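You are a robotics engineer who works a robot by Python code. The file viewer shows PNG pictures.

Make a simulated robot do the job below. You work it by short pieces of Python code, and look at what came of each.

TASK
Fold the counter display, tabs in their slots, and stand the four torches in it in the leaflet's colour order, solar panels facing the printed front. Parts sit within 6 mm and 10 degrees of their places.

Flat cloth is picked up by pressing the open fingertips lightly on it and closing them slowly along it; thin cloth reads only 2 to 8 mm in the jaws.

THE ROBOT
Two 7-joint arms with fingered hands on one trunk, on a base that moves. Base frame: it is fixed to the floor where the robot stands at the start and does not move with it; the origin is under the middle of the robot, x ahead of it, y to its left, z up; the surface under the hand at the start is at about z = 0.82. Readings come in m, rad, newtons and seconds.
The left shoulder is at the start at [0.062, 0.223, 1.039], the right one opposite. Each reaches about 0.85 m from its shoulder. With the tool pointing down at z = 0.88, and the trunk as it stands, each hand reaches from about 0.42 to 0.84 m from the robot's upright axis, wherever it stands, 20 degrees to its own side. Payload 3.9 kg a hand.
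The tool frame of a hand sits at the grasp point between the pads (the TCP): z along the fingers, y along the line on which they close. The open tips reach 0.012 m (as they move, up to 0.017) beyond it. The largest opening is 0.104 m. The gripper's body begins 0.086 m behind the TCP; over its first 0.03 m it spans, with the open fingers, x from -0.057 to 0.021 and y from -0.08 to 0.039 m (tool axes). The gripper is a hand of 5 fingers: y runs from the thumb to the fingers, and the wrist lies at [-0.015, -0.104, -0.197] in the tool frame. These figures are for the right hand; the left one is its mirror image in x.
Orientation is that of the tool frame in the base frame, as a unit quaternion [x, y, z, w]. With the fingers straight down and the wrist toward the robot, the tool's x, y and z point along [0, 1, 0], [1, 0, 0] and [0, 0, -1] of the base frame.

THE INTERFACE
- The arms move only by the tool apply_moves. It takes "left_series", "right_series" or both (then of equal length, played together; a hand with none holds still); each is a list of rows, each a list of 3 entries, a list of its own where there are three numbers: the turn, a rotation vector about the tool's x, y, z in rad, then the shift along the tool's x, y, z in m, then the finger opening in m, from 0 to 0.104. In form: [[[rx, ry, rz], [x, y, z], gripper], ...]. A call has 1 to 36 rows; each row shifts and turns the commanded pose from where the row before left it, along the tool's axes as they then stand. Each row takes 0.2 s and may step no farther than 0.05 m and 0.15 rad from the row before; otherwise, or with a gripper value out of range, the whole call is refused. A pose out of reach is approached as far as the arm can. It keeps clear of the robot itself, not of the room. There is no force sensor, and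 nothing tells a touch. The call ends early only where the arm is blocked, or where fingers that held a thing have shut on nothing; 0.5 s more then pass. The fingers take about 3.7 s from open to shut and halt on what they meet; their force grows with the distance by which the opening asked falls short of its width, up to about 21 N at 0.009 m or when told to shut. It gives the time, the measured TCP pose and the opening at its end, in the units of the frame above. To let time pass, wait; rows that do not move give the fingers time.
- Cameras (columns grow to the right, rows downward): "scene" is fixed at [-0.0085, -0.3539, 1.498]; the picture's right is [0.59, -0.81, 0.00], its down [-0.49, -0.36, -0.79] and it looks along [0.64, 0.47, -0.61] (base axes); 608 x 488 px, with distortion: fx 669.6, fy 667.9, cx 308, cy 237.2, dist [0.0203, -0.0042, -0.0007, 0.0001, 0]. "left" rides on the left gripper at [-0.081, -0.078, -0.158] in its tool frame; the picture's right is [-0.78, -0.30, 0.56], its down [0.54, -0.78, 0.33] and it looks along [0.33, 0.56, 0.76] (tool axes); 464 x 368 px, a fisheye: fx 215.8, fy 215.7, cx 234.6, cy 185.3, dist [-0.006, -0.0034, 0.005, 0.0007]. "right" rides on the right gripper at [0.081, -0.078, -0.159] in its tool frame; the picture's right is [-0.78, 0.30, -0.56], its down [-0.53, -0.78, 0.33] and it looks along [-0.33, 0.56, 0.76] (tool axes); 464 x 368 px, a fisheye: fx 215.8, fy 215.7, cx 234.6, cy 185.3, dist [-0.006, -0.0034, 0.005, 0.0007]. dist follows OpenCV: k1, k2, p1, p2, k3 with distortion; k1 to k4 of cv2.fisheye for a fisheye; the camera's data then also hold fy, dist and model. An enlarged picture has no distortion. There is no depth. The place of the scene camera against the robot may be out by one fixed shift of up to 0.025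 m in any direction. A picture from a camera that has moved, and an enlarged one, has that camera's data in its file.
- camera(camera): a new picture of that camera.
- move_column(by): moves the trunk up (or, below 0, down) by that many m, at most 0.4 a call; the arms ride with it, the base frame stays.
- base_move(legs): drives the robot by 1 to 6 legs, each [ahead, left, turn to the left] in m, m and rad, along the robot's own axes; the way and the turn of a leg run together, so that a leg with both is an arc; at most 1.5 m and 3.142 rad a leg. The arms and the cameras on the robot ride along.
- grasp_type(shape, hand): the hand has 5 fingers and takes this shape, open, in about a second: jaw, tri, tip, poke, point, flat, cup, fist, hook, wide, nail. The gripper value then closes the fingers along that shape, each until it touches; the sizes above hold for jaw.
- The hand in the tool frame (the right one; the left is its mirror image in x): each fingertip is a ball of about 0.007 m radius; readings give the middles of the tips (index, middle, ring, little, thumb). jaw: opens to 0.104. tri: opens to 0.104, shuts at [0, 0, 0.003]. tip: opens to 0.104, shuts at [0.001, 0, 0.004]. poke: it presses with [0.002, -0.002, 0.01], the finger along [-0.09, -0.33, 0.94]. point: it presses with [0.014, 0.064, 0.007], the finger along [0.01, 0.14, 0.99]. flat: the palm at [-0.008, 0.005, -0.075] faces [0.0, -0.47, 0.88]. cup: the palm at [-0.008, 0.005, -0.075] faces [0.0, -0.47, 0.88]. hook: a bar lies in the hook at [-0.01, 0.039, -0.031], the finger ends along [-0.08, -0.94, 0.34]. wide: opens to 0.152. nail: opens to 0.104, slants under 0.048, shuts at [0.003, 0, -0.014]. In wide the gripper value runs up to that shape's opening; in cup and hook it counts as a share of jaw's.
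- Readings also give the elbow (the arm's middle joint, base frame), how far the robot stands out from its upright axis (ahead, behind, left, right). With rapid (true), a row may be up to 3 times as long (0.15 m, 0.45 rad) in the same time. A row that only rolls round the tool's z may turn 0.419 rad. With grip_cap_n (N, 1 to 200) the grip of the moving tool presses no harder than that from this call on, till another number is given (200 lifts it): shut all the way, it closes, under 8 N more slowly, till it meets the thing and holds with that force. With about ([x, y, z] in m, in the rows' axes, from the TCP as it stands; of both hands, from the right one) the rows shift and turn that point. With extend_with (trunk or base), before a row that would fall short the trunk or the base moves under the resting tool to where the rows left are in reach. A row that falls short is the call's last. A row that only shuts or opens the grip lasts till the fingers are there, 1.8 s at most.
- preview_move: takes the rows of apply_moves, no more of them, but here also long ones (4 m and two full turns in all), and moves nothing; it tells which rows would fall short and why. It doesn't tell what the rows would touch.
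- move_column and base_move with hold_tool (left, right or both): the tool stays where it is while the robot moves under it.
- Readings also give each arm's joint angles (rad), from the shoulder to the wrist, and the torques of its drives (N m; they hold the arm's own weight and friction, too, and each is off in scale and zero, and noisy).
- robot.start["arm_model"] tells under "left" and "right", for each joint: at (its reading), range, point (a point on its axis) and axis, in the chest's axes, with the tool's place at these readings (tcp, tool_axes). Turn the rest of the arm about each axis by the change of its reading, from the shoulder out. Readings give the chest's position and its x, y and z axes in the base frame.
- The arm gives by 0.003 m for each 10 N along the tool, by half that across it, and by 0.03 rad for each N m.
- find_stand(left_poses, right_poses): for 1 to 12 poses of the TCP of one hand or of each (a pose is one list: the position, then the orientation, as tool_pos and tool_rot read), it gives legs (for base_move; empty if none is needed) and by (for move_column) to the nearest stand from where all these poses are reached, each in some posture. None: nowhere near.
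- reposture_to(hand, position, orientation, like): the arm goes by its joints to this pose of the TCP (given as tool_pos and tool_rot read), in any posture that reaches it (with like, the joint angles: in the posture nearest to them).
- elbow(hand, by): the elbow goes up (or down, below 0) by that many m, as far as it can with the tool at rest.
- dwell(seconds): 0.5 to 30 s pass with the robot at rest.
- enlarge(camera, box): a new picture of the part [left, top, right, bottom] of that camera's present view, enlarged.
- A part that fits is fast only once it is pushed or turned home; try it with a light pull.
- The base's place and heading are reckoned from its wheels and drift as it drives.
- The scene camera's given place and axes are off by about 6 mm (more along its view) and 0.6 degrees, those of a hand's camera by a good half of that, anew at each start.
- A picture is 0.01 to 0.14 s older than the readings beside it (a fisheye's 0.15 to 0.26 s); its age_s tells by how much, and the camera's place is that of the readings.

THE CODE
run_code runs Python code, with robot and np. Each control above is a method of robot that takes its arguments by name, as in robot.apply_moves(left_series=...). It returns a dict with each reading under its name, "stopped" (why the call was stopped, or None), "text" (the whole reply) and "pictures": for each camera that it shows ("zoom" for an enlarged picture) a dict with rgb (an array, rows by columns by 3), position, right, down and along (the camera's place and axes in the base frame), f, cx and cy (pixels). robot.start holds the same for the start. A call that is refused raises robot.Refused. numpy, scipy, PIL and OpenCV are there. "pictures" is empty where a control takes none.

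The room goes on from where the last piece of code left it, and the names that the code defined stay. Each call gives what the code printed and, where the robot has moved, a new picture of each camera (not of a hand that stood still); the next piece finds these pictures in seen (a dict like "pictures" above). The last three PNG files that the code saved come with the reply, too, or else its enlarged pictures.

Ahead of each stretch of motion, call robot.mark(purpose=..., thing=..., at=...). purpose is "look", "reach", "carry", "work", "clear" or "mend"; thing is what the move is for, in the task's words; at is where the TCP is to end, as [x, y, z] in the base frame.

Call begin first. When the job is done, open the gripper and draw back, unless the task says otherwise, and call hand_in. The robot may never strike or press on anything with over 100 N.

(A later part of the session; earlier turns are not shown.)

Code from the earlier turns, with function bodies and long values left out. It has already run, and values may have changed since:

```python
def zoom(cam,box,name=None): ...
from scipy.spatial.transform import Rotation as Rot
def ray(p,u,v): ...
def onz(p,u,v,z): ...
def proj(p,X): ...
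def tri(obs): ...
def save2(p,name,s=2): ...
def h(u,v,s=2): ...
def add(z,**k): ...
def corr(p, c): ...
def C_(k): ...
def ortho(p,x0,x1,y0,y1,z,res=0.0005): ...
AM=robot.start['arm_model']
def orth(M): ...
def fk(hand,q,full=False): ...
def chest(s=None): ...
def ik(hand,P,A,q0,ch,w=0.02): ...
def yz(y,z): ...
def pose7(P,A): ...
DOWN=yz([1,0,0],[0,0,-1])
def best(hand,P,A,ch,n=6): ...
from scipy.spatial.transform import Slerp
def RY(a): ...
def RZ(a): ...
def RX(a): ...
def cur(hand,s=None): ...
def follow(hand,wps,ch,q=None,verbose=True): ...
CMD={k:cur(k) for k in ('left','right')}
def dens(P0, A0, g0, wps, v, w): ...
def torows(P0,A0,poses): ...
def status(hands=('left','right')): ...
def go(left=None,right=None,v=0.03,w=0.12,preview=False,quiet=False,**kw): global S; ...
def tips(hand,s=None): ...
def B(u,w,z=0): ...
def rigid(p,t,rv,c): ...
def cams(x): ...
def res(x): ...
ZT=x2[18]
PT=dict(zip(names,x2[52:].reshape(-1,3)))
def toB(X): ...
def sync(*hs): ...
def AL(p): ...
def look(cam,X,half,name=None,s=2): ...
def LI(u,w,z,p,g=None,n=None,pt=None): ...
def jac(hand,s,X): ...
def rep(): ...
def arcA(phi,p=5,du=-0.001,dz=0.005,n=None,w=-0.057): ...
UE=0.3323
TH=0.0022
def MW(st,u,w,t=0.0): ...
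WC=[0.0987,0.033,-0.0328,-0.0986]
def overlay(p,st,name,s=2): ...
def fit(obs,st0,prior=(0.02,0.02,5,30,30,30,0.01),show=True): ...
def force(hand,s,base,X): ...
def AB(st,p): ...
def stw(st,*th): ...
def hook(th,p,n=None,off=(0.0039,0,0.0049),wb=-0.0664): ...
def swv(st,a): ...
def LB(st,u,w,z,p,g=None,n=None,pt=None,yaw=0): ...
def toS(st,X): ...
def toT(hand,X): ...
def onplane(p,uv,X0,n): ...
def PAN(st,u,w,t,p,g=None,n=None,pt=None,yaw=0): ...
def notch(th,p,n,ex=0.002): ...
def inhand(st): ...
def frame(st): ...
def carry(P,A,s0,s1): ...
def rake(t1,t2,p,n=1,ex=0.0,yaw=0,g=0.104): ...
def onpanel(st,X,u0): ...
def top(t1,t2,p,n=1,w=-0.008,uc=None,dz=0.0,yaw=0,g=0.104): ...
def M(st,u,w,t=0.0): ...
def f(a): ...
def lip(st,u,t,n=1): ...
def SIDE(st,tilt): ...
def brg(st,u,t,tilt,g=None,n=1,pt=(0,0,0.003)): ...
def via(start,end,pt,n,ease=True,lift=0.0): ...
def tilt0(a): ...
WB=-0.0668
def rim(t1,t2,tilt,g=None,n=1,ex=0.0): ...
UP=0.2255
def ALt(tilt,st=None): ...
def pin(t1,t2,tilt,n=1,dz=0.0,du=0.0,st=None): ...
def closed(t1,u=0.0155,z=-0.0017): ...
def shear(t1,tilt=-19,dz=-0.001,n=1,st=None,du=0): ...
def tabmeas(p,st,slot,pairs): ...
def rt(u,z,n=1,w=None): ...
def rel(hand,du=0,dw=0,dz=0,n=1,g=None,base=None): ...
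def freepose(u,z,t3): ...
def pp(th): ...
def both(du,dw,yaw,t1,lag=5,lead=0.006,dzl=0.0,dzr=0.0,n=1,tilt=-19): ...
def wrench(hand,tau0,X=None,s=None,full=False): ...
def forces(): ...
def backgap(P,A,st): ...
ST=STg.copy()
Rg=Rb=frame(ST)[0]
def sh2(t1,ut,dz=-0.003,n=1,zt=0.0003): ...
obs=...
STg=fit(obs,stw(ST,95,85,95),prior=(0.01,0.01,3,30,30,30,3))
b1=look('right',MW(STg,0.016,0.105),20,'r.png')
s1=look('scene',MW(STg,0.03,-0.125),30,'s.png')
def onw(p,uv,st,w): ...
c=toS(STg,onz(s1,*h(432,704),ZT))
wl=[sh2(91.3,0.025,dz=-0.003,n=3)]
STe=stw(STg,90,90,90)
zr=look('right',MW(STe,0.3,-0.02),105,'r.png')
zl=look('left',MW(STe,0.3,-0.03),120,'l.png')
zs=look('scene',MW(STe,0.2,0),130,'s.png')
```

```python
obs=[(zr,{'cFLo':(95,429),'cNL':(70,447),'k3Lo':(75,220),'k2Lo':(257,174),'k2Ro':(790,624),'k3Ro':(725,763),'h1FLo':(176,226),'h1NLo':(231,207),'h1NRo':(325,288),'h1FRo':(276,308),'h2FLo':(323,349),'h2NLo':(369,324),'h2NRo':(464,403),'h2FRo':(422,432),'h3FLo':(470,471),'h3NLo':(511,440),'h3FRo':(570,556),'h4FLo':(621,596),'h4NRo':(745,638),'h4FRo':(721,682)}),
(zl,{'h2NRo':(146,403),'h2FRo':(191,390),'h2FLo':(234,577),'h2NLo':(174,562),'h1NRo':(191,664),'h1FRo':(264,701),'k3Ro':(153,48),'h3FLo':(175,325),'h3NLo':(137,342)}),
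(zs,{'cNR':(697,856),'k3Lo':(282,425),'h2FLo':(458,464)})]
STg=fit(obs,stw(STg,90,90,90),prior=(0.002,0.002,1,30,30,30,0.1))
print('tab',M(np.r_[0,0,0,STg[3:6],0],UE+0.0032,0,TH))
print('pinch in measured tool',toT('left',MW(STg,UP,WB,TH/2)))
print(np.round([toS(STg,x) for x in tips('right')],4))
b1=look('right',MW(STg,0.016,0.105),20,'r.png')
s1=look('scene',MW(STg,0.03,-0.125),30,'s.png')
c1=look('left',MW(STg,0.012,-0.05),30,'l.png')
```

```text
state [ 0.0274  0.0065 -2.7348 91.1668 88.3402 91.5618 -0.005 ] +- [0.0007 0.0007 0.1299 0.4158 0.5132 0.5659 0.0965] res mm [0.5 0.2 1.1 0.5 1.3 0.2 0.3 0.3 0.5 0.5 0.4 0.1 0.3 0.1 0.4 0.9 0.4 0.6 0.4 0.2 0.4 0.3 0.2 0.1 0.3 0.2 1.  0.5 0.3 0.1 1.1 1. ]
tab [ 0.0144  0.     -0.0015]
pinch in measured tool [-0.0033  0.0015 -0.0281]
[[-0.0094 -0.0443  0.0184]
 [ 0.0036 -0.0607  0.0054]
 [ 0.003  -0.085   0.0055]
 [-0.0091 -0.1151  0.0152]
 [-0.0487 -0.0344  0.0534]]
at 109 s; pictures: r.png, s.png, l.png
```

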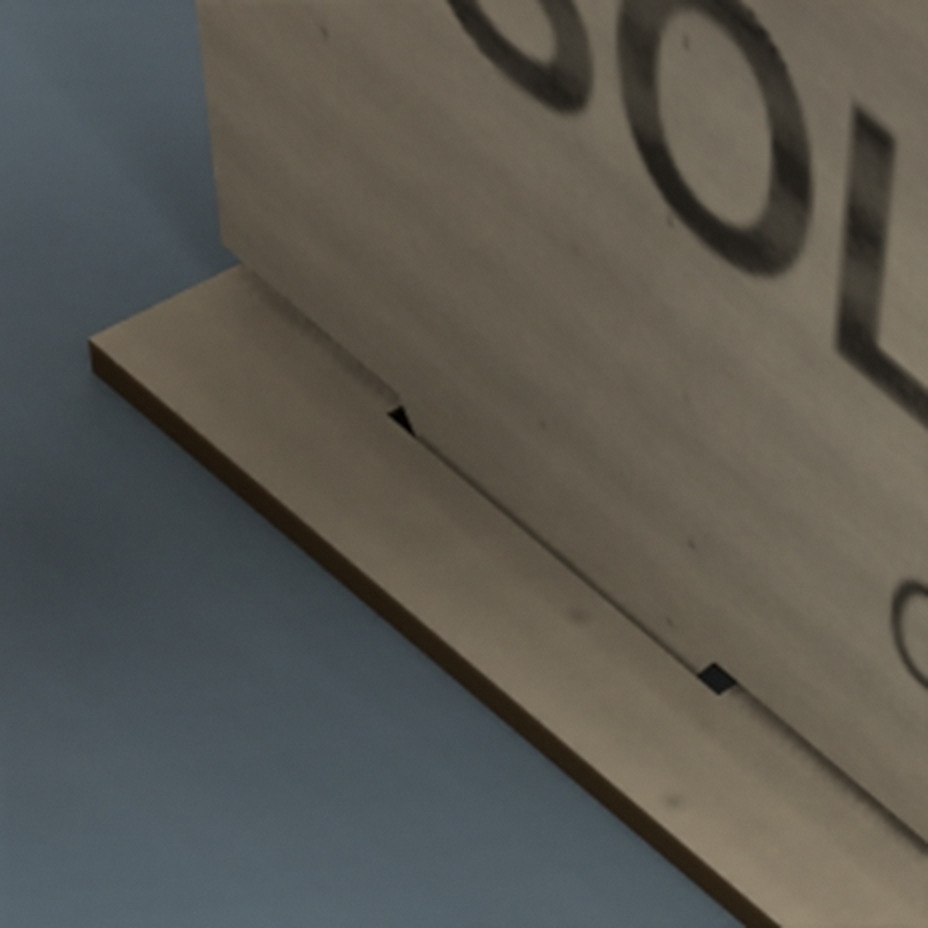

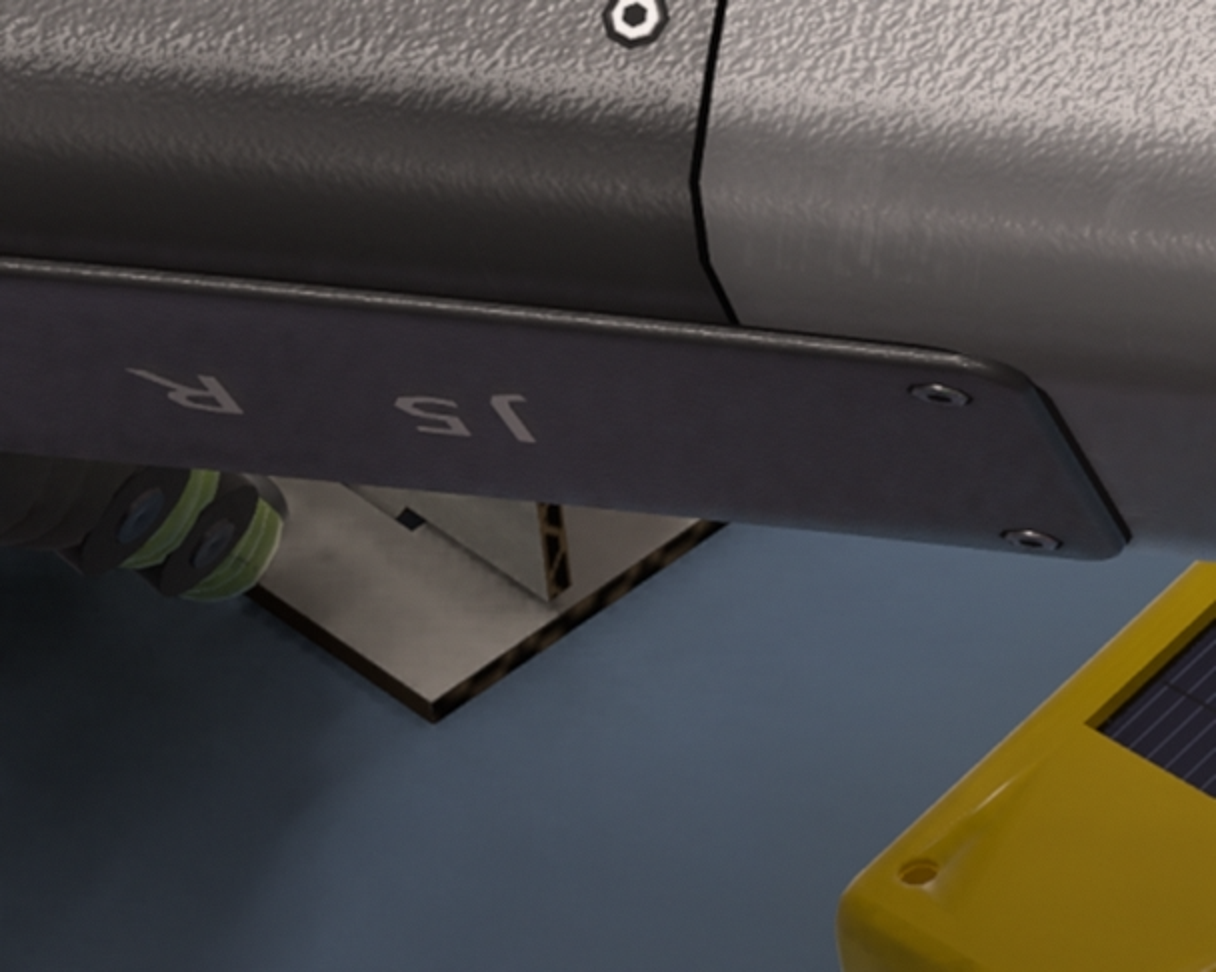

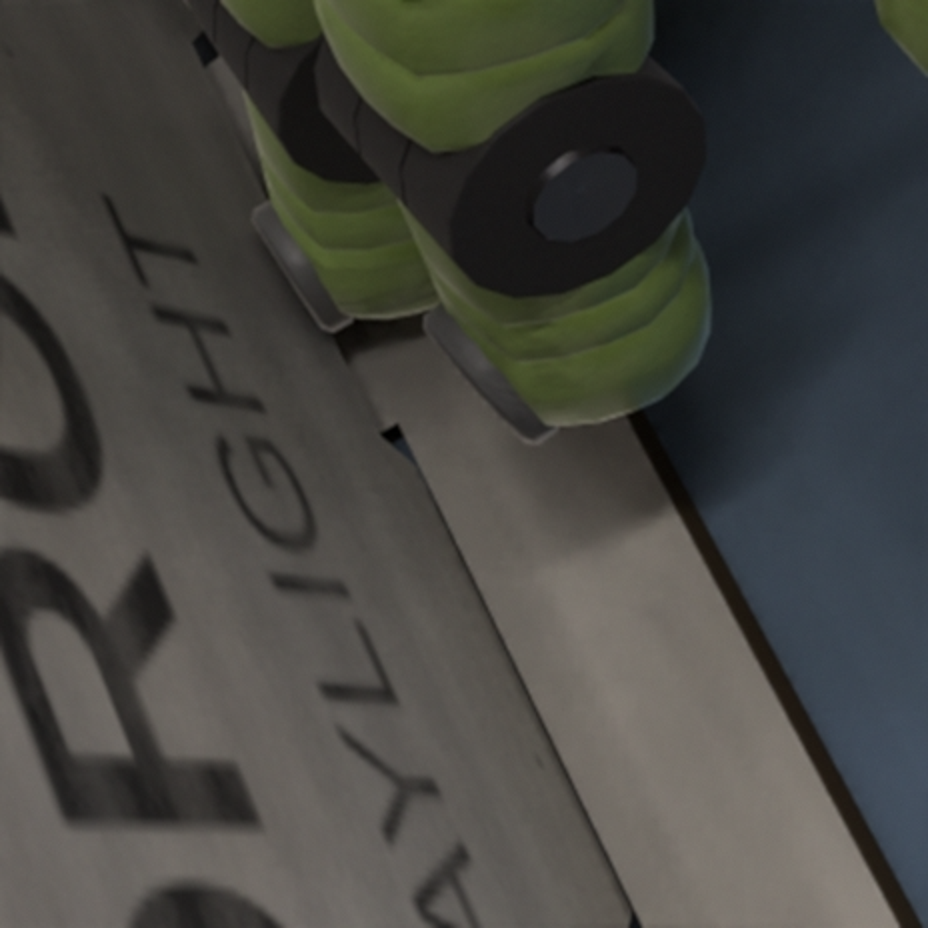

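```python
c=toS(STg,onz(s1,*h(432,702),ZT));print('shoulder',onw(s1,(550,601),STg,c[1])-[c[0],0,0])
wl=[sh2(90.6,0.025,dz=-0.0075,n=3)]
robot.mark(purpose='work',thing='tabs into their slots',at=[float(v) for v in wl[-1][0]])
r=go(wl)
forces()
b1=look('right',MW(STg,0.016,0.105),20,'r.png')
s1=look('scene',MW(STg,0.03,-0.125),30,'s.png')
c1=look('left',MW(STg,0.012,-0.05),30,'l.png')
```

```text
shoulder [ 0.0143 -0.1332  0.0024]
t 110.1
left pos [0.5644 0.2346 0.8661] err mm [0.3 0.9 6.4] rot err [-0.81 -0.57 -0.43] grip 0.0 
  q [1.107, 1.061, -0.684, 1.929, 1.719, -1.274, -0.99] tau [6.02, 4.2, 3.26, 1.17, -0.02, -0.25, 0.15]
right [  2.    1.2 -10.8] left [  2.9  -2.2 -11.2]
at 110 s; pictures: scene, r.png, s.png, l.png
```

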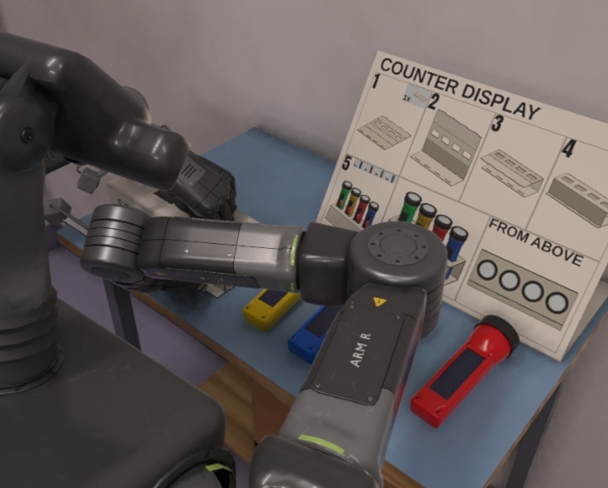

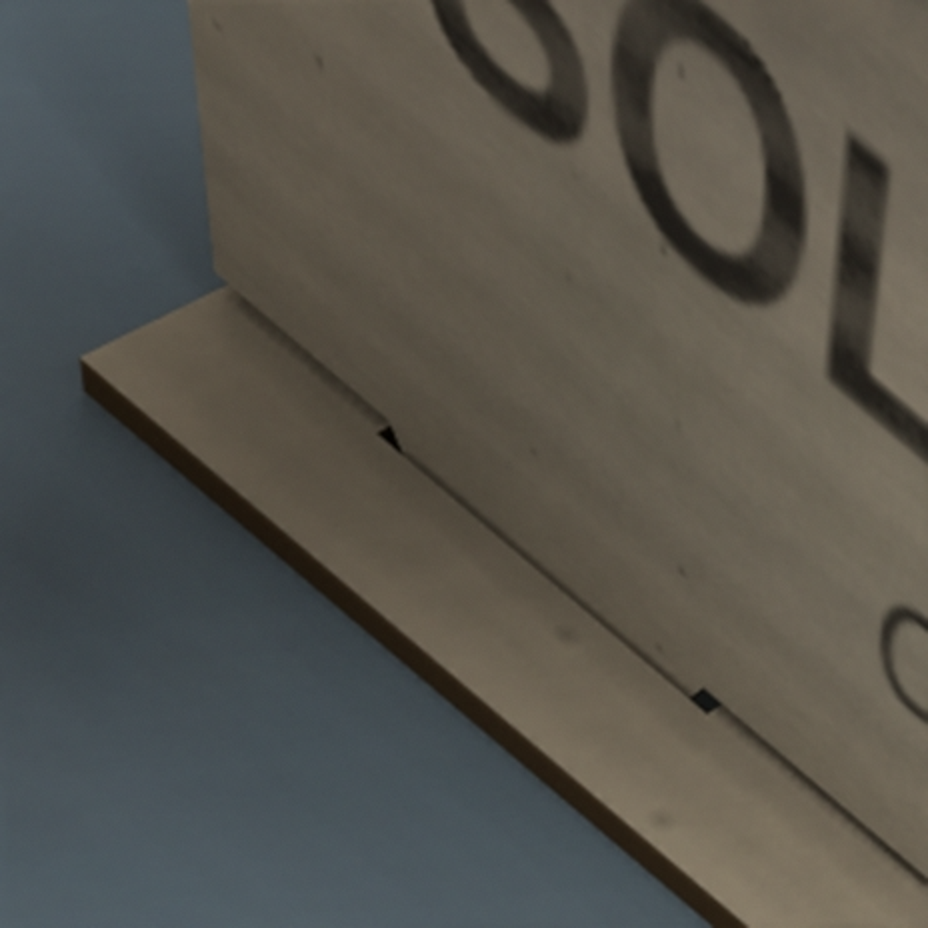

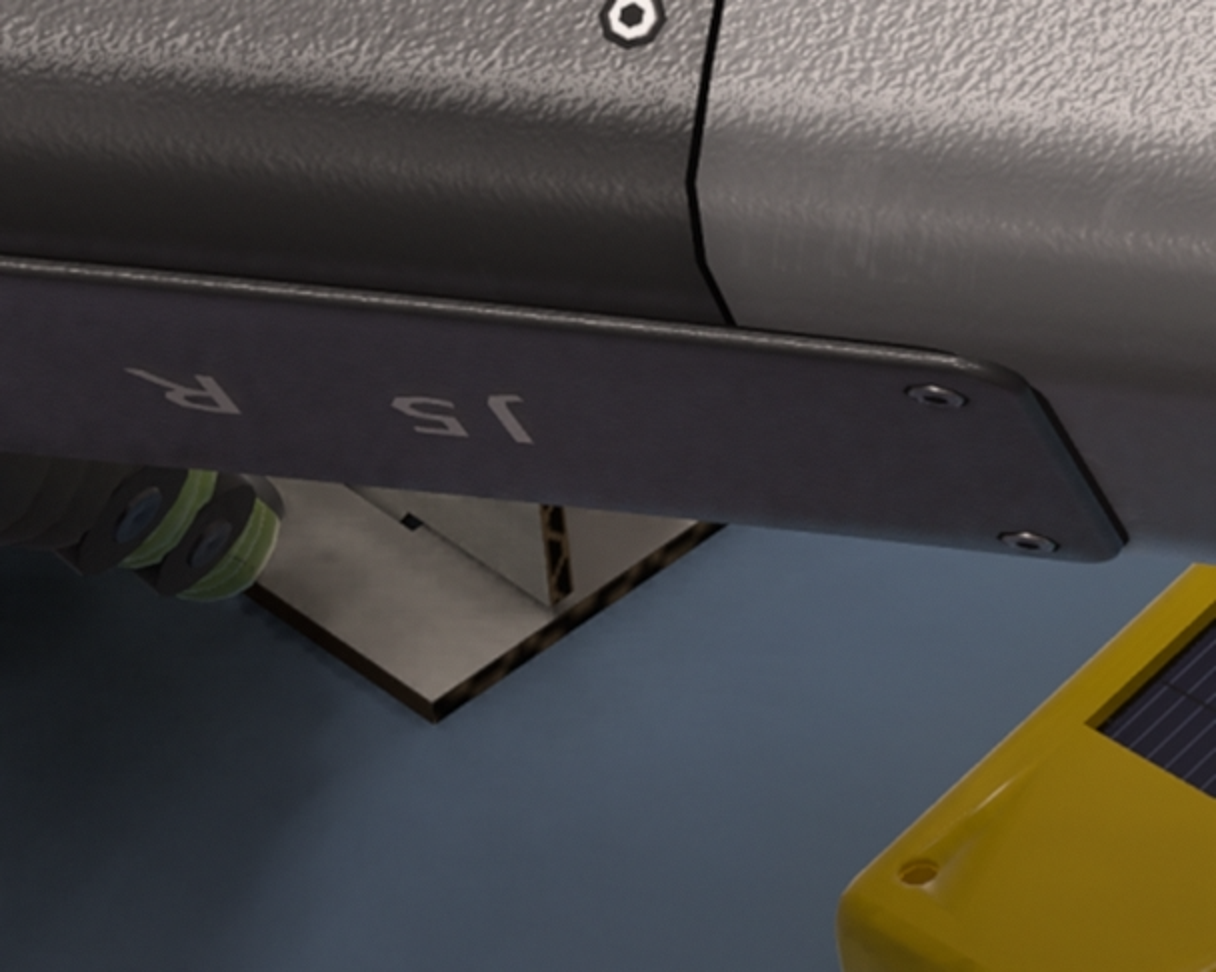

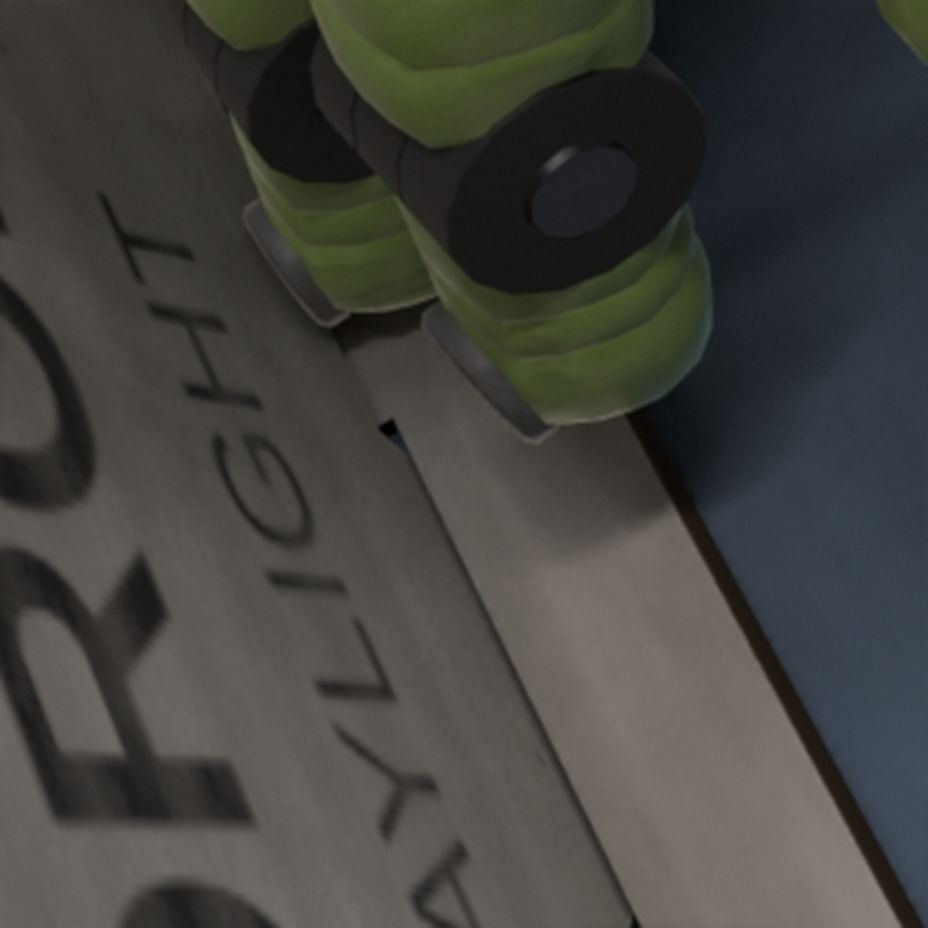

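```python
c=toS(STg,onz(s1,*h(433,702),ZT));print('shoulder',onw(s1,(553,608),STg,c[1])-[c[0],0,0])
wl=[sh2(91.4,0.025,dz=-0.0125,n=2)]
robot.mark(purpose='work',thing='tabs into their slots',at=[float(v) for v in wl[-1][0]])
r=go(wl)
forces()
b1=look('right',MW(STg,0.016,0.105),20,'r.png')
s1=look('scene',MW(STg,0.03,-0.125),30,'s.png')
zr=look('right',MW(STg,0.3,-0.02),105,'r2.png')
```

```text
shoulder [ 0.0145 -0.1333  0.0014]
t 111.0
left pos [0.5628 0.2331 0.8644] err mm [-0.4 -0.7  9.8] rot err [-1.15 -0.79 -0.48] grip 0.0 
  q [1.094, 1.066, -0.679, 1.934, 1.723, -1.262, -0.997] tau [2.53, 4.11, 0.11, 0.74, -0.56, -1.1, 0.24]
right [  0.8   0.5 -10. ] left [  3.7  -2.6 -18.8]
at 111 s; pictures: scene, r.png, s.png, r2.png
```

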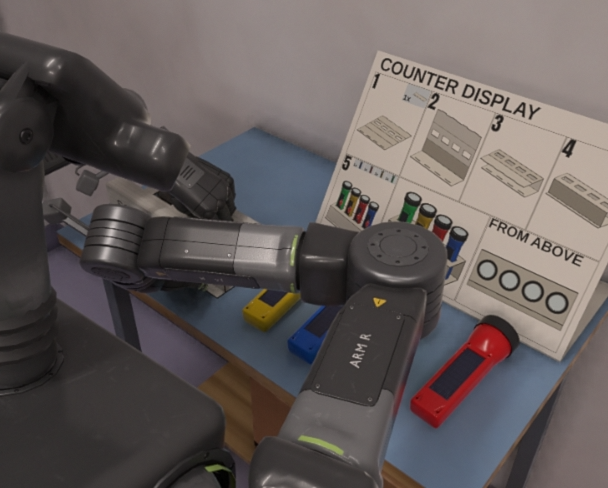

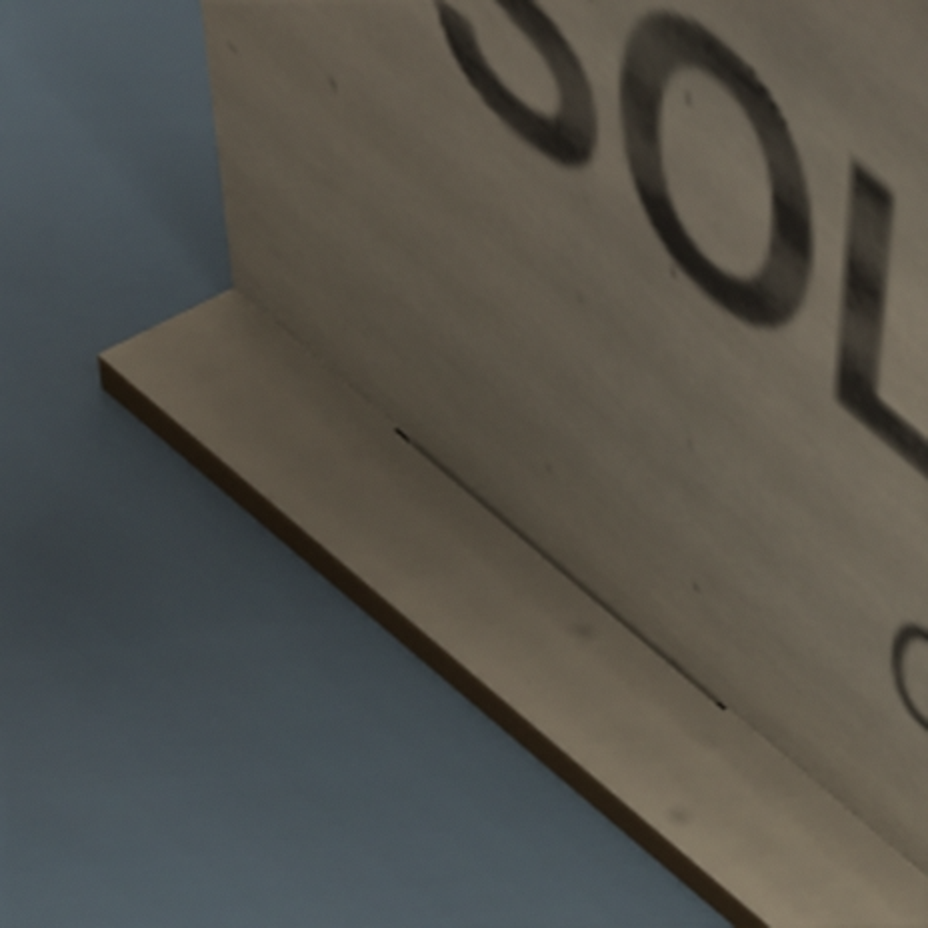

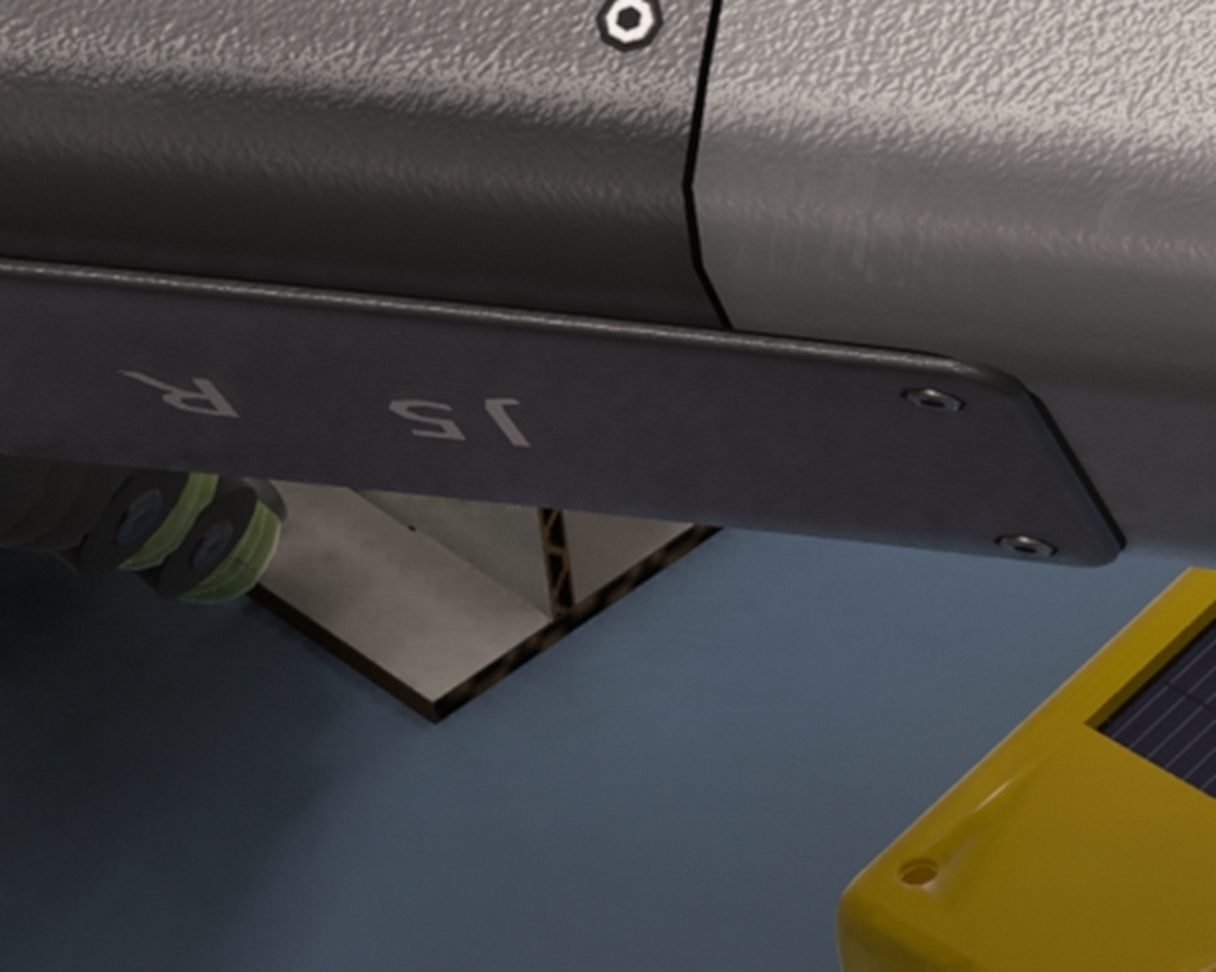

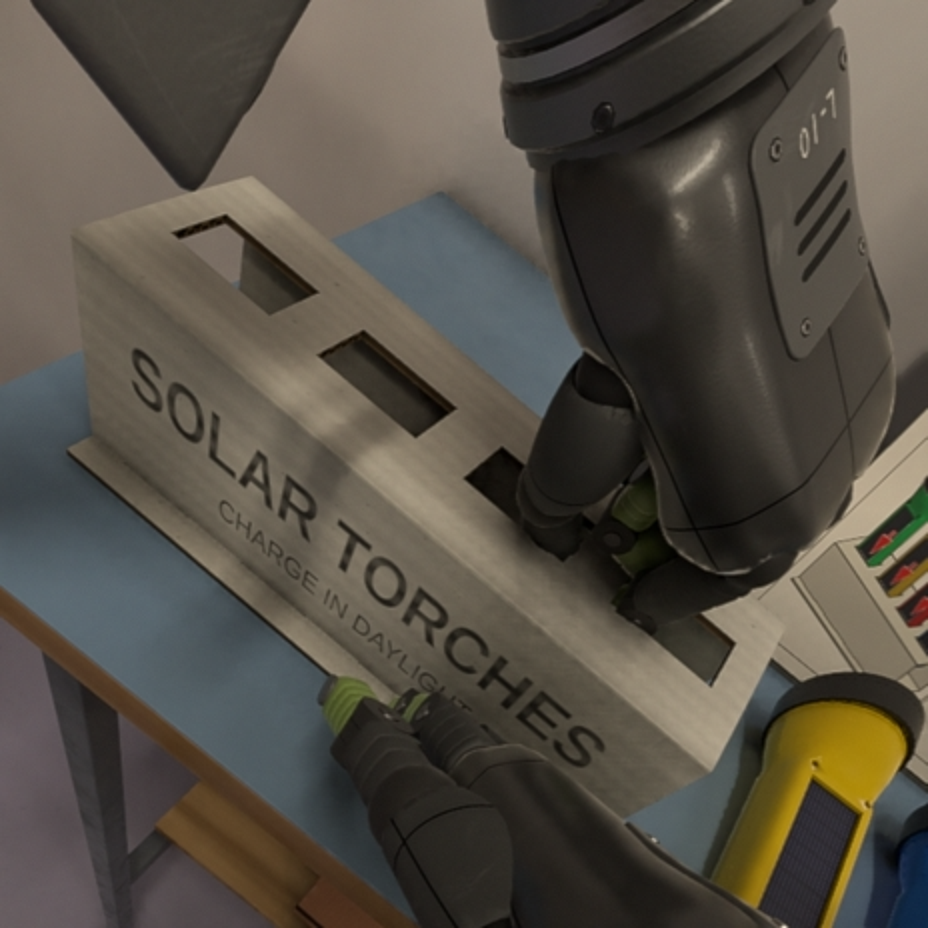

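```python
SQ=stw(STg,90,90,90)
print(PT.keys() if isinstance(PT,dict) else type(PT)); print(PT if not isinstance(PT,dict) else {k:PT[k] for k in list(PT)[:2]})
print(AM['left']['range'],AM['right']['range'])
```

```text
dict_keys(['h1NL', 'h1FL', 'h1FR', 'h1NR', 'h2NL', 'h2FL', 'h2FR', 'h2NR', 'h3NL', 'h3FL', 'h3FR', 'h3NR', 'h4NL', 'h4FL', 'h4FR', 'h4NR', 'cFL', 'cFR', 'cNR', 's1NL', 's1FL', 's1FR', 's1NR', 's2NL', 's2FL', 's2FR', 's2NR', 's3NL', 's3FL', 's3FR', 's3NR', 's4NL', 's4FL', 's4FR', 's4NR', 'cNL', 'yTL', 'yTR', 'yHL', 'yHR', 'bTL', 'bTR', 'bHL', 'bHR', 'gTL', 'gTR', 'gHL', 'gHR', 'rTL', 'rTR', 'rHL', 'rHR', 'LBL', 'LTL'])
{'h1NL': array([0.6878, 0.4114, 0.8216]), 'h1FL': array([0.7163, 0.4102, 0.8215])}
[[-1.15192, 2.96706], [-0.40143, 2.56563], [-2.56563, 2.56563], [0.03491, 2.51327], [-2.86234, 2.86234], [-2.00713, 2.00713], [-3.00197, 3.00197]] [[-1.15192, 2.96706], [-0.40143, 2.56563], [-2.56563, 2.56563], [0.03491, 2.51327], [-2.86234, 2.86234], [-2.00713, 2.00713], [-3.00197, 3.00197]]
at 111 s; pictures: none, as the robot has not moved
```

```python
def tframe(c):
    TL,TR,HL,HR=[np.array(PT[c+k]) for k in ('TL','TR','HL','HR')]
    T=(TL+TR)/2;H=(HL+HR)/2;d=H-T;yaw=np.degrees(np.arctan2(d[1],d[0]))
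    R=RZ(yaw)@RY(-6.3)   # x to head, z panel normal
    o=(T+H)/2-R@np.array([0.006+0.0535,0,0.012])
    return o,R,yaw,np.degrees(np.arcsin(d[2]/np.linalg.norm(d))),np.linalg.norm(d),TL[2]-TR[2],HL[2]-HR[2]
TF={c:tframe(c) for c in 'gyrb'}
for c in TF: print(c,TF[c][0],np.round(TF[c][2:],4))
SG=0.093
def grasp(o,R,tl,s=SG,dz=0.002): 
    return o+R@np.array([s,0,dz]),R@RY(tl)@yz([0,-1,0],[0,0,-1])
def stand(st,i,up=0.0):
    Rf,t=frame(st);c=MW(st,0.22,WC[i]);return np.array([c[0],c[1],ZT+up]),Rf@RY(-90)
for tl in (20,28):
  print('tilt',tl);q=None
  for i,c in enumerate('gyrb'):
    P,A=grasp(*TF[c][:2],tl)
    q=follow('left',[(c+' above',P+[0,0,0.09],A),(c+' pick',P,A),(c+' up',P+[0,0,0.1],A),('over',*grasp(*stand(SQ,i,0.085),tl)),('in',*grasp(*stand(SQ,i),tl)),('out',grasp(*stand(SQ,i),tl,dz=0.04)[0]+[0,0,0.015],grasp(*stand(SQ,i),tl)[1])],chest(),q)
```

```text
g [ 0.4528 -0.0645  0.8325] [-5.7137  6.1993  0.1076 -0.0001  0.0008]
y [0.4791 0.0934 0.8322] [-1.5807  6.1266  0.1075 -0.0004 -0.    ]
r [ 0.4822 -0.1664  0.8326] [-7.6019  6.1368  0.1076  0.0002  0.0015]
b [0.4714 0.0095 0.8325] [-2.718   6.2816  0.1074 -0.      0.0005]
tilt 20
   g above [ 1.58  0.11 -0.99  1.26  1.75 -1.6  -0.45] 0.0 0.0 [0.45 0.25 0.99]
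   g pick [ 1.43  0.15 -1.06  1.29  1.67 -1.49 -0.53] 0.0 0.0 [0.44 0.26 0.94]
   g up [ 1.6   0.11 -0.99  1.25  1.76 -1.61 -0.44] 0.0 0.0 [0.45 0.24 1.  ]
   over [ 1.22  1.74 -0.98  1.88  2.74 -0.67 -2.49] 0.0 0.0 [0.1  0.55 1.07]
   in [ 1.53  1.71 -1.52  1.88  2.86 -0.59 -2.8 ] 0.0 0.0 [0.1  0.55 1.05]
   out [ 1.54  1.83 -1.5   1.98  2.86 -0.62 -2.78] 0.0 0.0 [0.06 0.55 1.05]
   y above [ 1.81  0.58 -1.39  1.36  2.18 -1.46 -0.7 ] 0.0 0.0 [0.41 0.39 1.06]
   y pick [ 1.66  0.6  -1.45  1.4   2.11 -1.34 -0.78] 0.0 0.0 [0.41 0.39 1.02]
   y up [ 1.82  0.58 -1.39  1.36  2.19 -1.48 -0.69] 0.0 0.0 [0.41 0.39 1.06]
   over [ 1.73  1.68 -1.41  2.08  2.38 -0.54 -2.12] 0.0 0.0 [0.11 0.55 1.04]
   in [ 1.7   1.68 -1.67  2.08  2.66 -0.39 -2.59] 0.0 0.0 [0.11 0.55 1.04]
   out [ 1.7   1.81 -1.63  2.18  2.62 -0.43 -2.54] 0.0 0.0 [0.07 0.55 1.04]
   r above [ 1.87 -0.22 -1.46  0.66  2.19 -1.42 -0.75] 0.0001 0.001 [0.44 0.13 1.08]
   r pick [ 1.72 -0.19 -1.52  0.72  2.13 -1.29 -0.8 ] 0.0 0.0 [0.45 0.14 1.03]
   r up [ 1.89 -0.23 -1.45  0.64  2.19 -1.43 -0.75] 0.0 0.0 [0.44 0.13 1.08]
   over [ 1.83  1.6  -1.49  2.25  1.96 -0.42 -1.66] 0.0 0.0 [0.14 0.55 1.04]
   in [ 1.7   1.6  -1.68  2.24  2.13 -0.19 -2.04] 0.0 0.0 [0.14 0.55 1.04]
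   out [ 1.71  1.73 -1.65  2.36  2.13 -0.24 -2.02] 0.0 0.0 [0.09 0.55 1.04]
   b above [ 1.9   0.4  -1.54  1.33  2.26 -1.32 -0.65] 0.0 0.0 [0.43 0.34 1.09]
   b pick [ 1.76  0.42 -1.6   1.36  2.18 -1.19 -0.72] 0.0 0.0 [0.44 0.34 1.04]
   b up [ 1.91  0.4  -1.54  1.32  2.27 -1.33 -0.64] 0.0 0.0 [0.43 0.33 1.09]
   over [ 1.88  1.46 -1.53  2.37  1.35 -0.41 -0.99] 0.0 0.0 [0.18 0.55 1.05]
   in [ 1.6   1.46 -1.59  2.37  0.77 -0.22 -0.66] 0.0 0.0 [0.18 0.55 1.03]
   out [ 1.63  1.58 -1.58  2.49  0.86 -0.24 -0.72] 0.0 0.0 [0.14 0.55 1.04]
tilt 28
   g above [ 1.59  0.07 -0.99  1.11  1.83 -1.66 -0.46] 0.0 0.0 [0.45 0.23 1.  ]
   g pick [ 1.44  0.1  -1.06  1.14  1.75 -1.56 -0.55] 0.0 0.0 [0.44 0.24 0.95]
   g up [ 1.61  0.06 -0.99  1.1   1.84 -1.67 -0.45] 0.0 0.0 [0.46 0.23 1.  ]
   over [ 1.06  1.7  -0.75  1.84  2.55 -0.79 -2.22] 0.0 0.0 [0.12 0.55 1.07]
   in [ 1.03  1.7  -0.98  1.86  2.74 -0.64 -2.55] 0.0 0.0 [0.12 0.55 1.06]
   out [ 1.08  1.84 -1.06  1.95  2.86 -0.65 -2.64] 0.0 0.0 [0.08 0.55 1.09]
   y above [ 1.65  0.48 -1.13  1.23  2.06 -1.69 -0.61] 0.0 0.0 [0.43 0.36 1.02]
   y pick [ 1.5   0.5  -1.18  1.26  1.99 -1.58 -0.72] 0.0 0.0 [0.42 0.37 0.97]
   y up [ 1.67  0.48 -1.12  1.22  2.07 -1.7  -0.6 ] 0.0 0.0 [0.43 0.36 1.02]
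   over [ 1.35  1.64 -0.97  2.03  2.29 -0.68 -1.91] 0.0 0.0 [0.13 0.55 1.05]
   in [ 1.26  1.66 -1.17  2.05  2.45 -0.48 -2.25] 0.0 0.0 [0.12 0.55 1.05]
   out [ 1.3   1.79 -1.2   2.15  2.55 -0.49 -2.31] 0.0 0.0 [0.08 0.55 1.07]
   r above [ 1.85 -0.4  -1.32  0.25  2.12 -1.63 -0.85] 0.0007 0.004 [0.42 0.08 1.07]
   r pick [ 1.68 -0.36 -1.37  0.34  2.07 -1.51 -0.9 ] 0.0 0.0 [0.43 0.09 1.02]
   r up [ 1.88 -0.4  -1.43  0.24  2.25 -1.63 -0.85] 0.0012 0.006 [0.42 0.08 1.08]
   over [ 1.79  1.55 -1.37  2.19  1.95 -0.6  -1.51] 0.0 0.0 [0.16 0.55 1.04]
   in [ 1.63  1.57 -1.52  2.21  1.95 -0.36 -1.71] 0.0 0.0 [0.15 0.55 1.04]
   out [ 1.66  1.7  -1.5   2.32  1.98 -0.4  -1.72] 0.0 0.0 [0.11 0.55 1.04]
   b above [ 1.85  0.35 -1.5   1.19  2.31 -1.44 -0.64] 0.0 0.0 [0.44 0.32 1.07]
   b pick [ 1.71  0.36 -1.55  1.22  2.24 -1.33 -0.73] 0.0 0.0 [0.44 0.32 1.03]
   b up [ 1.87  0.34 -1.49  1.18  2.32 -1.46 -0.63] 0.0 0.0 [0.44 0.32 1.08]
   over [ 1.84  1.41 -1.41  2.31  1.55 -0.57 -1.05] 0.0 0.0 [0.2  0.55 1.05]
   in [ 1.66  1.43 -1.54  2.34  1.24 -0.36 -0.96] 0.0 0.0 [0.19 0.55 1.03]
   out [ 1.68  1.55 -1.52  2.46  1.28 -0.39 -0.97] 0.0 0.0 [0.16 0.55 1.04]
at 111 s; pictures: none, as the robot has not moved
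```

```python
LSET=sh2(90.8,0.025,dz=-0.0022,n=2)
wl=[LSET,sh2(90.8,0.025,dz=0.003,n=2)]
wr=[rt(0.002,0.009,2),rt(-0.02,0.02,2)]
robot.mark(purpose='work',thing='light pull on the tabs',at=[float(v) for v in wl[-1][0]])
r=go(wl,wr)
forces()
b1=look('right',MW(STg,0.016,0.105),20,'r.png')
s1=look('scene',MW(STg,0.03,-0.125),30,'s.png')
zr=look('right',MW(STg,0.3,-0.02),105,'r2.png')
```

```text
t 112.8
left pos [0.563  0.2338 0.8698] err mm [-0.9  0.1 -0.4] rot err [-0.04 -0.1  -0.19] grip 0.0 
  q [1.127, 1.058, -0.684, 1.937, 1.714, -1.299, -0.962] tau [10.2, 5.72, 7.5, 1.91, 0.38, 0.83, 0.05]
right pos [0.371  0.2381 0.846 ] err mm [ 0.8 -0.1 -2.1] rot err [ 0.18 -0.1   0.16] grip 0.0959 
  q [1.775, -0.241, -1.538, 1.854, -2.07, 1.511, -1.124] tau [13.5, 0.36, 5.06, 1.2, -1.22, -0.18, -0.12]
right [ 0.1 -0.3 -2.3] left [-0.2  0.8 -0.7]
at 113 s; pictures: scene, right, left, r.png, s.png, r2.png
```

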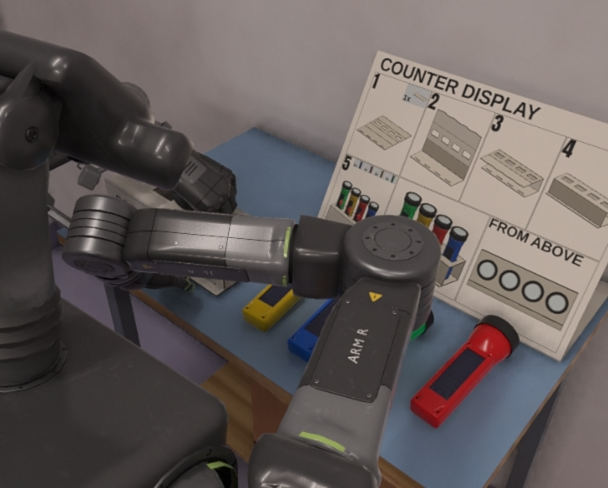

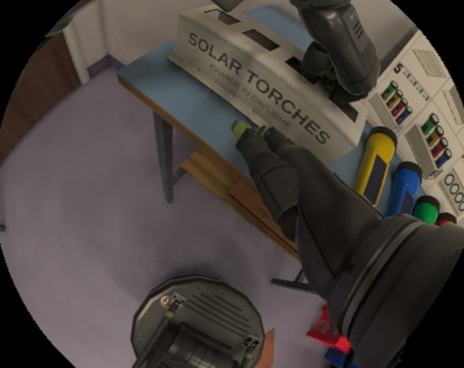

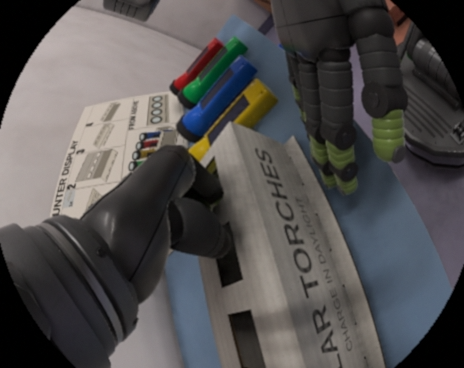

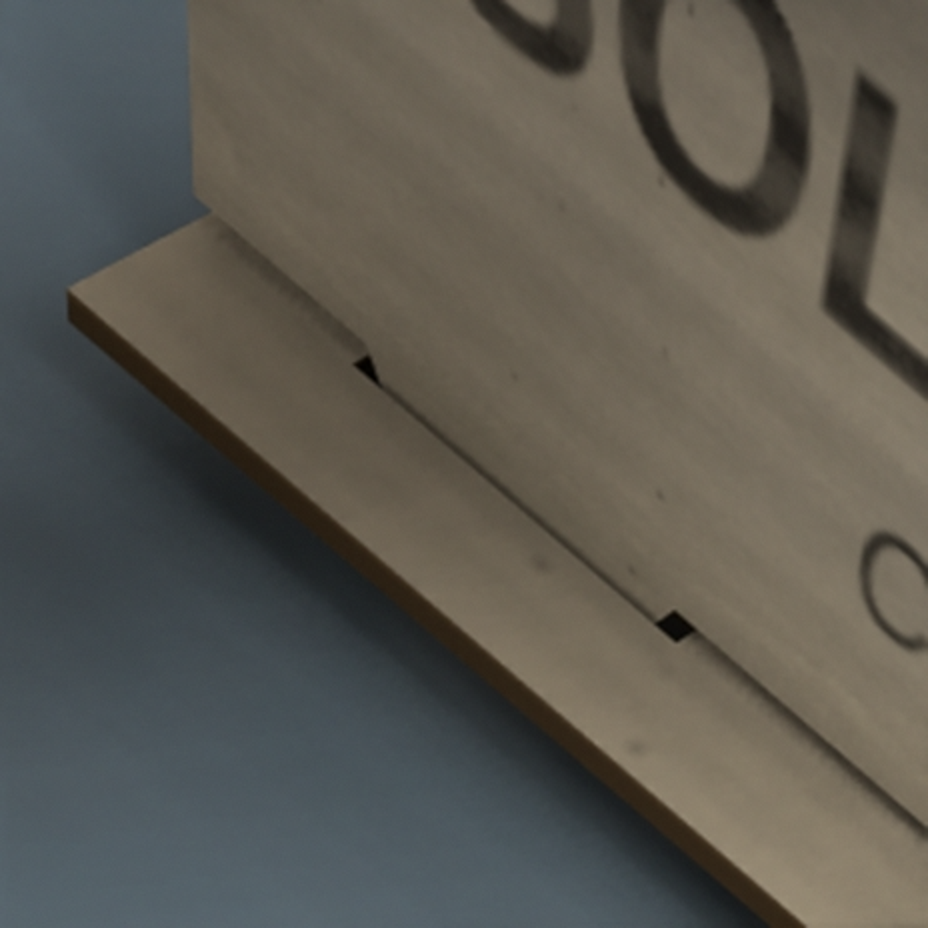

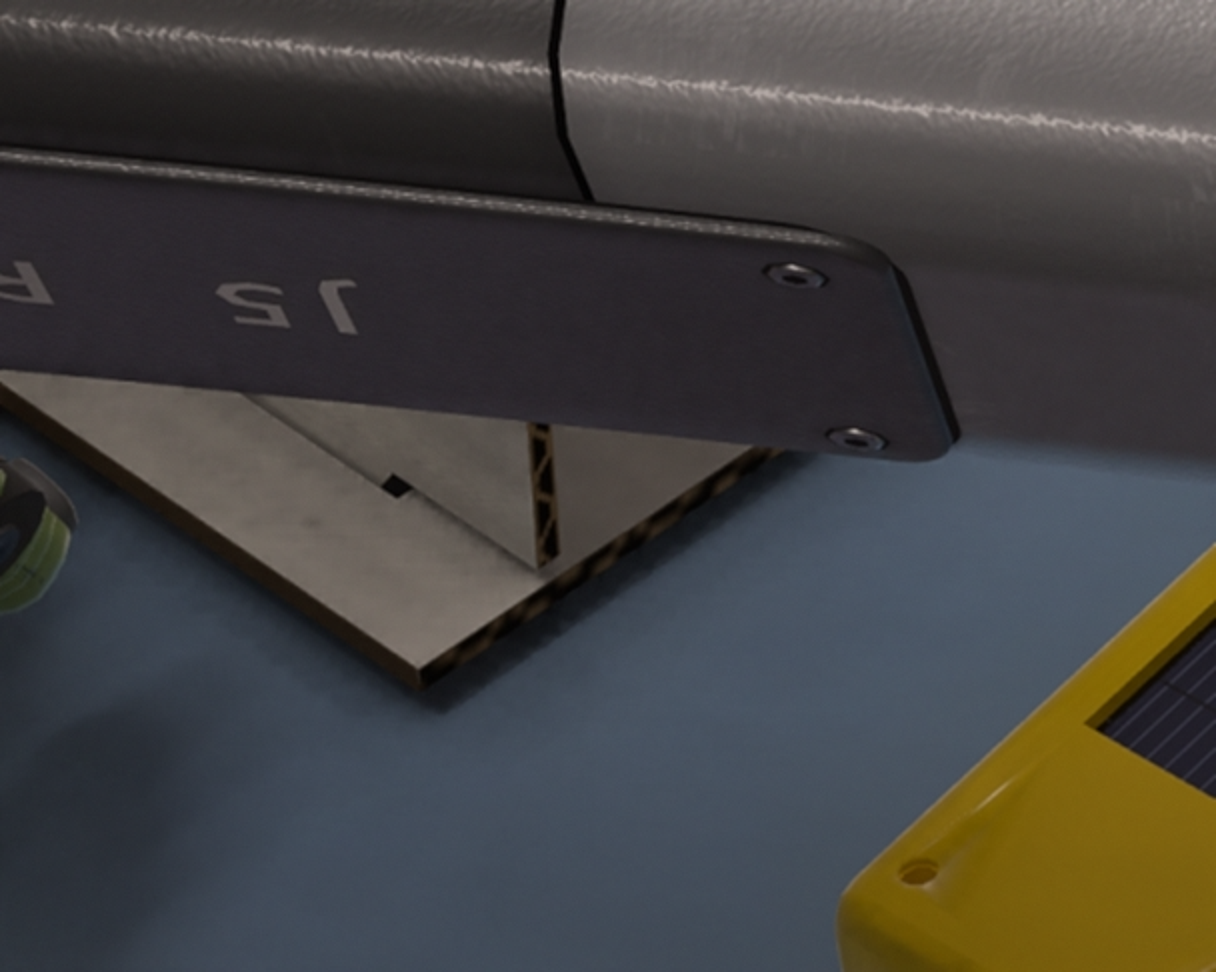

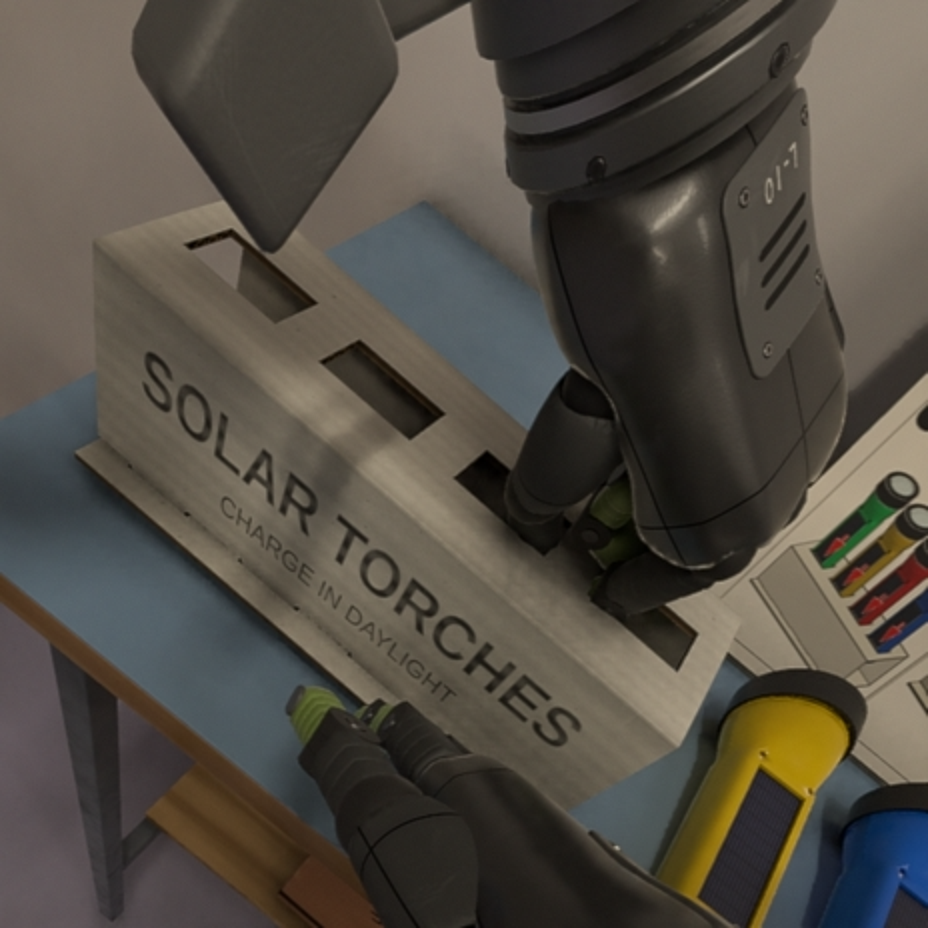

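```python
Rg=frame(STg)[0]
Ls=sh2(90.8,0.025,dz=-0.0018,n=2)
def offs(p,du=0,dw=0,dz=0,g=None,n=1): return (p[0]+Rg@np.array([du,dw,dz]),p[1],g,n)
wl=[Ls,offs(Ls,g=0.036,n=1),offs(Ls,n=2),offs(Ls,du=0.002,dz=0.002,n=4),offs(Ls,du=-0.003,dz=0.02,n=2),offs(Ls,du=-0.011,dz=0.05,n=2),offs(Ls,du=-0.014,dw=-0.01,dz=0.075,n=1)]
Apk=RZ(50)@DOWN
Pk=np.array([0.44,-0.42,1.0])
A0=CMD['right'][1];sl=Slerp([0,1],Rot.from_matrix([A0,Apk]))
wr=[(np.array([0.36,0.21,0.885]),A0,None,2),(np.array([0.375,0.09,0.95]),sl(0.15).as_matrix(),None,3),(np.array([0.42,-0.16,0.99]),sl(0.55).as_matrix(),None,6),(np.array([0.44,-0.38,1.0]),sl(0.93).as_matrix(),None,5),(Pk,Apk,None,2)]
follow('right',[(i,*w[:2]) for i,w in enumerate(wr)],chest())
go(wl,wr,preview=True)
```

```text
0 [ 1.83 -0.19 -1.45  1.92 -1.98  1.57 -1.13] 0.0 0.0 [ 0.45 -0.14  1.06]
   1 [ 1.9   0.17 -1.25  2.21 -1.78  1.64 -1.32] 0.0 0.0 [ 0.45 -0.26  1.09]
   2 [ 1.72  1.09 -0.87  2.35 -1.4   1.53 -2.35] 0.0 0.0 [ 0.3  -0.5   1.05]
   3 [ 0.94  1.11  0.2   2.06 -1.39  2.01 -3.  ] 0.0357 0.208 [ 0.24 -0.52  0.95]
   4 [ 0.89  1.16  0.26  2.04 -1.39  2.01 -3.  ] 0.056 0.33 [ 0.23 -0.52  0.95]
18 rows; right hand would fall short: row 15, 16, 17, 18 (row 15: joint 6, 7 at its end (1 is at the shoulder); short by 0.024 m and 0.035 rad; another posture of the arm reaches the last pose; with extend_with the robot looks for a place from which the rows are in reach)
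left fingertips at the last pose, as now bent (base frame): [[0.548, 0.221, 0.936], [0.537, 0.229, 0.998], [0.551, 0.231, 1.01], [0.561, 0.232, 1.018], [0.55, 0.23, 0.938]]
right fingertips at the last pose, as now bent (base frame): [[0.493, -0.339, 1.022], [0.517, -0.345, 1.017], [0.53, -0.365, 1.022], [0.532, -0.397, 1.034], [0.446, -0.35, 1.044]]
at 113 s; pictures: scene
```

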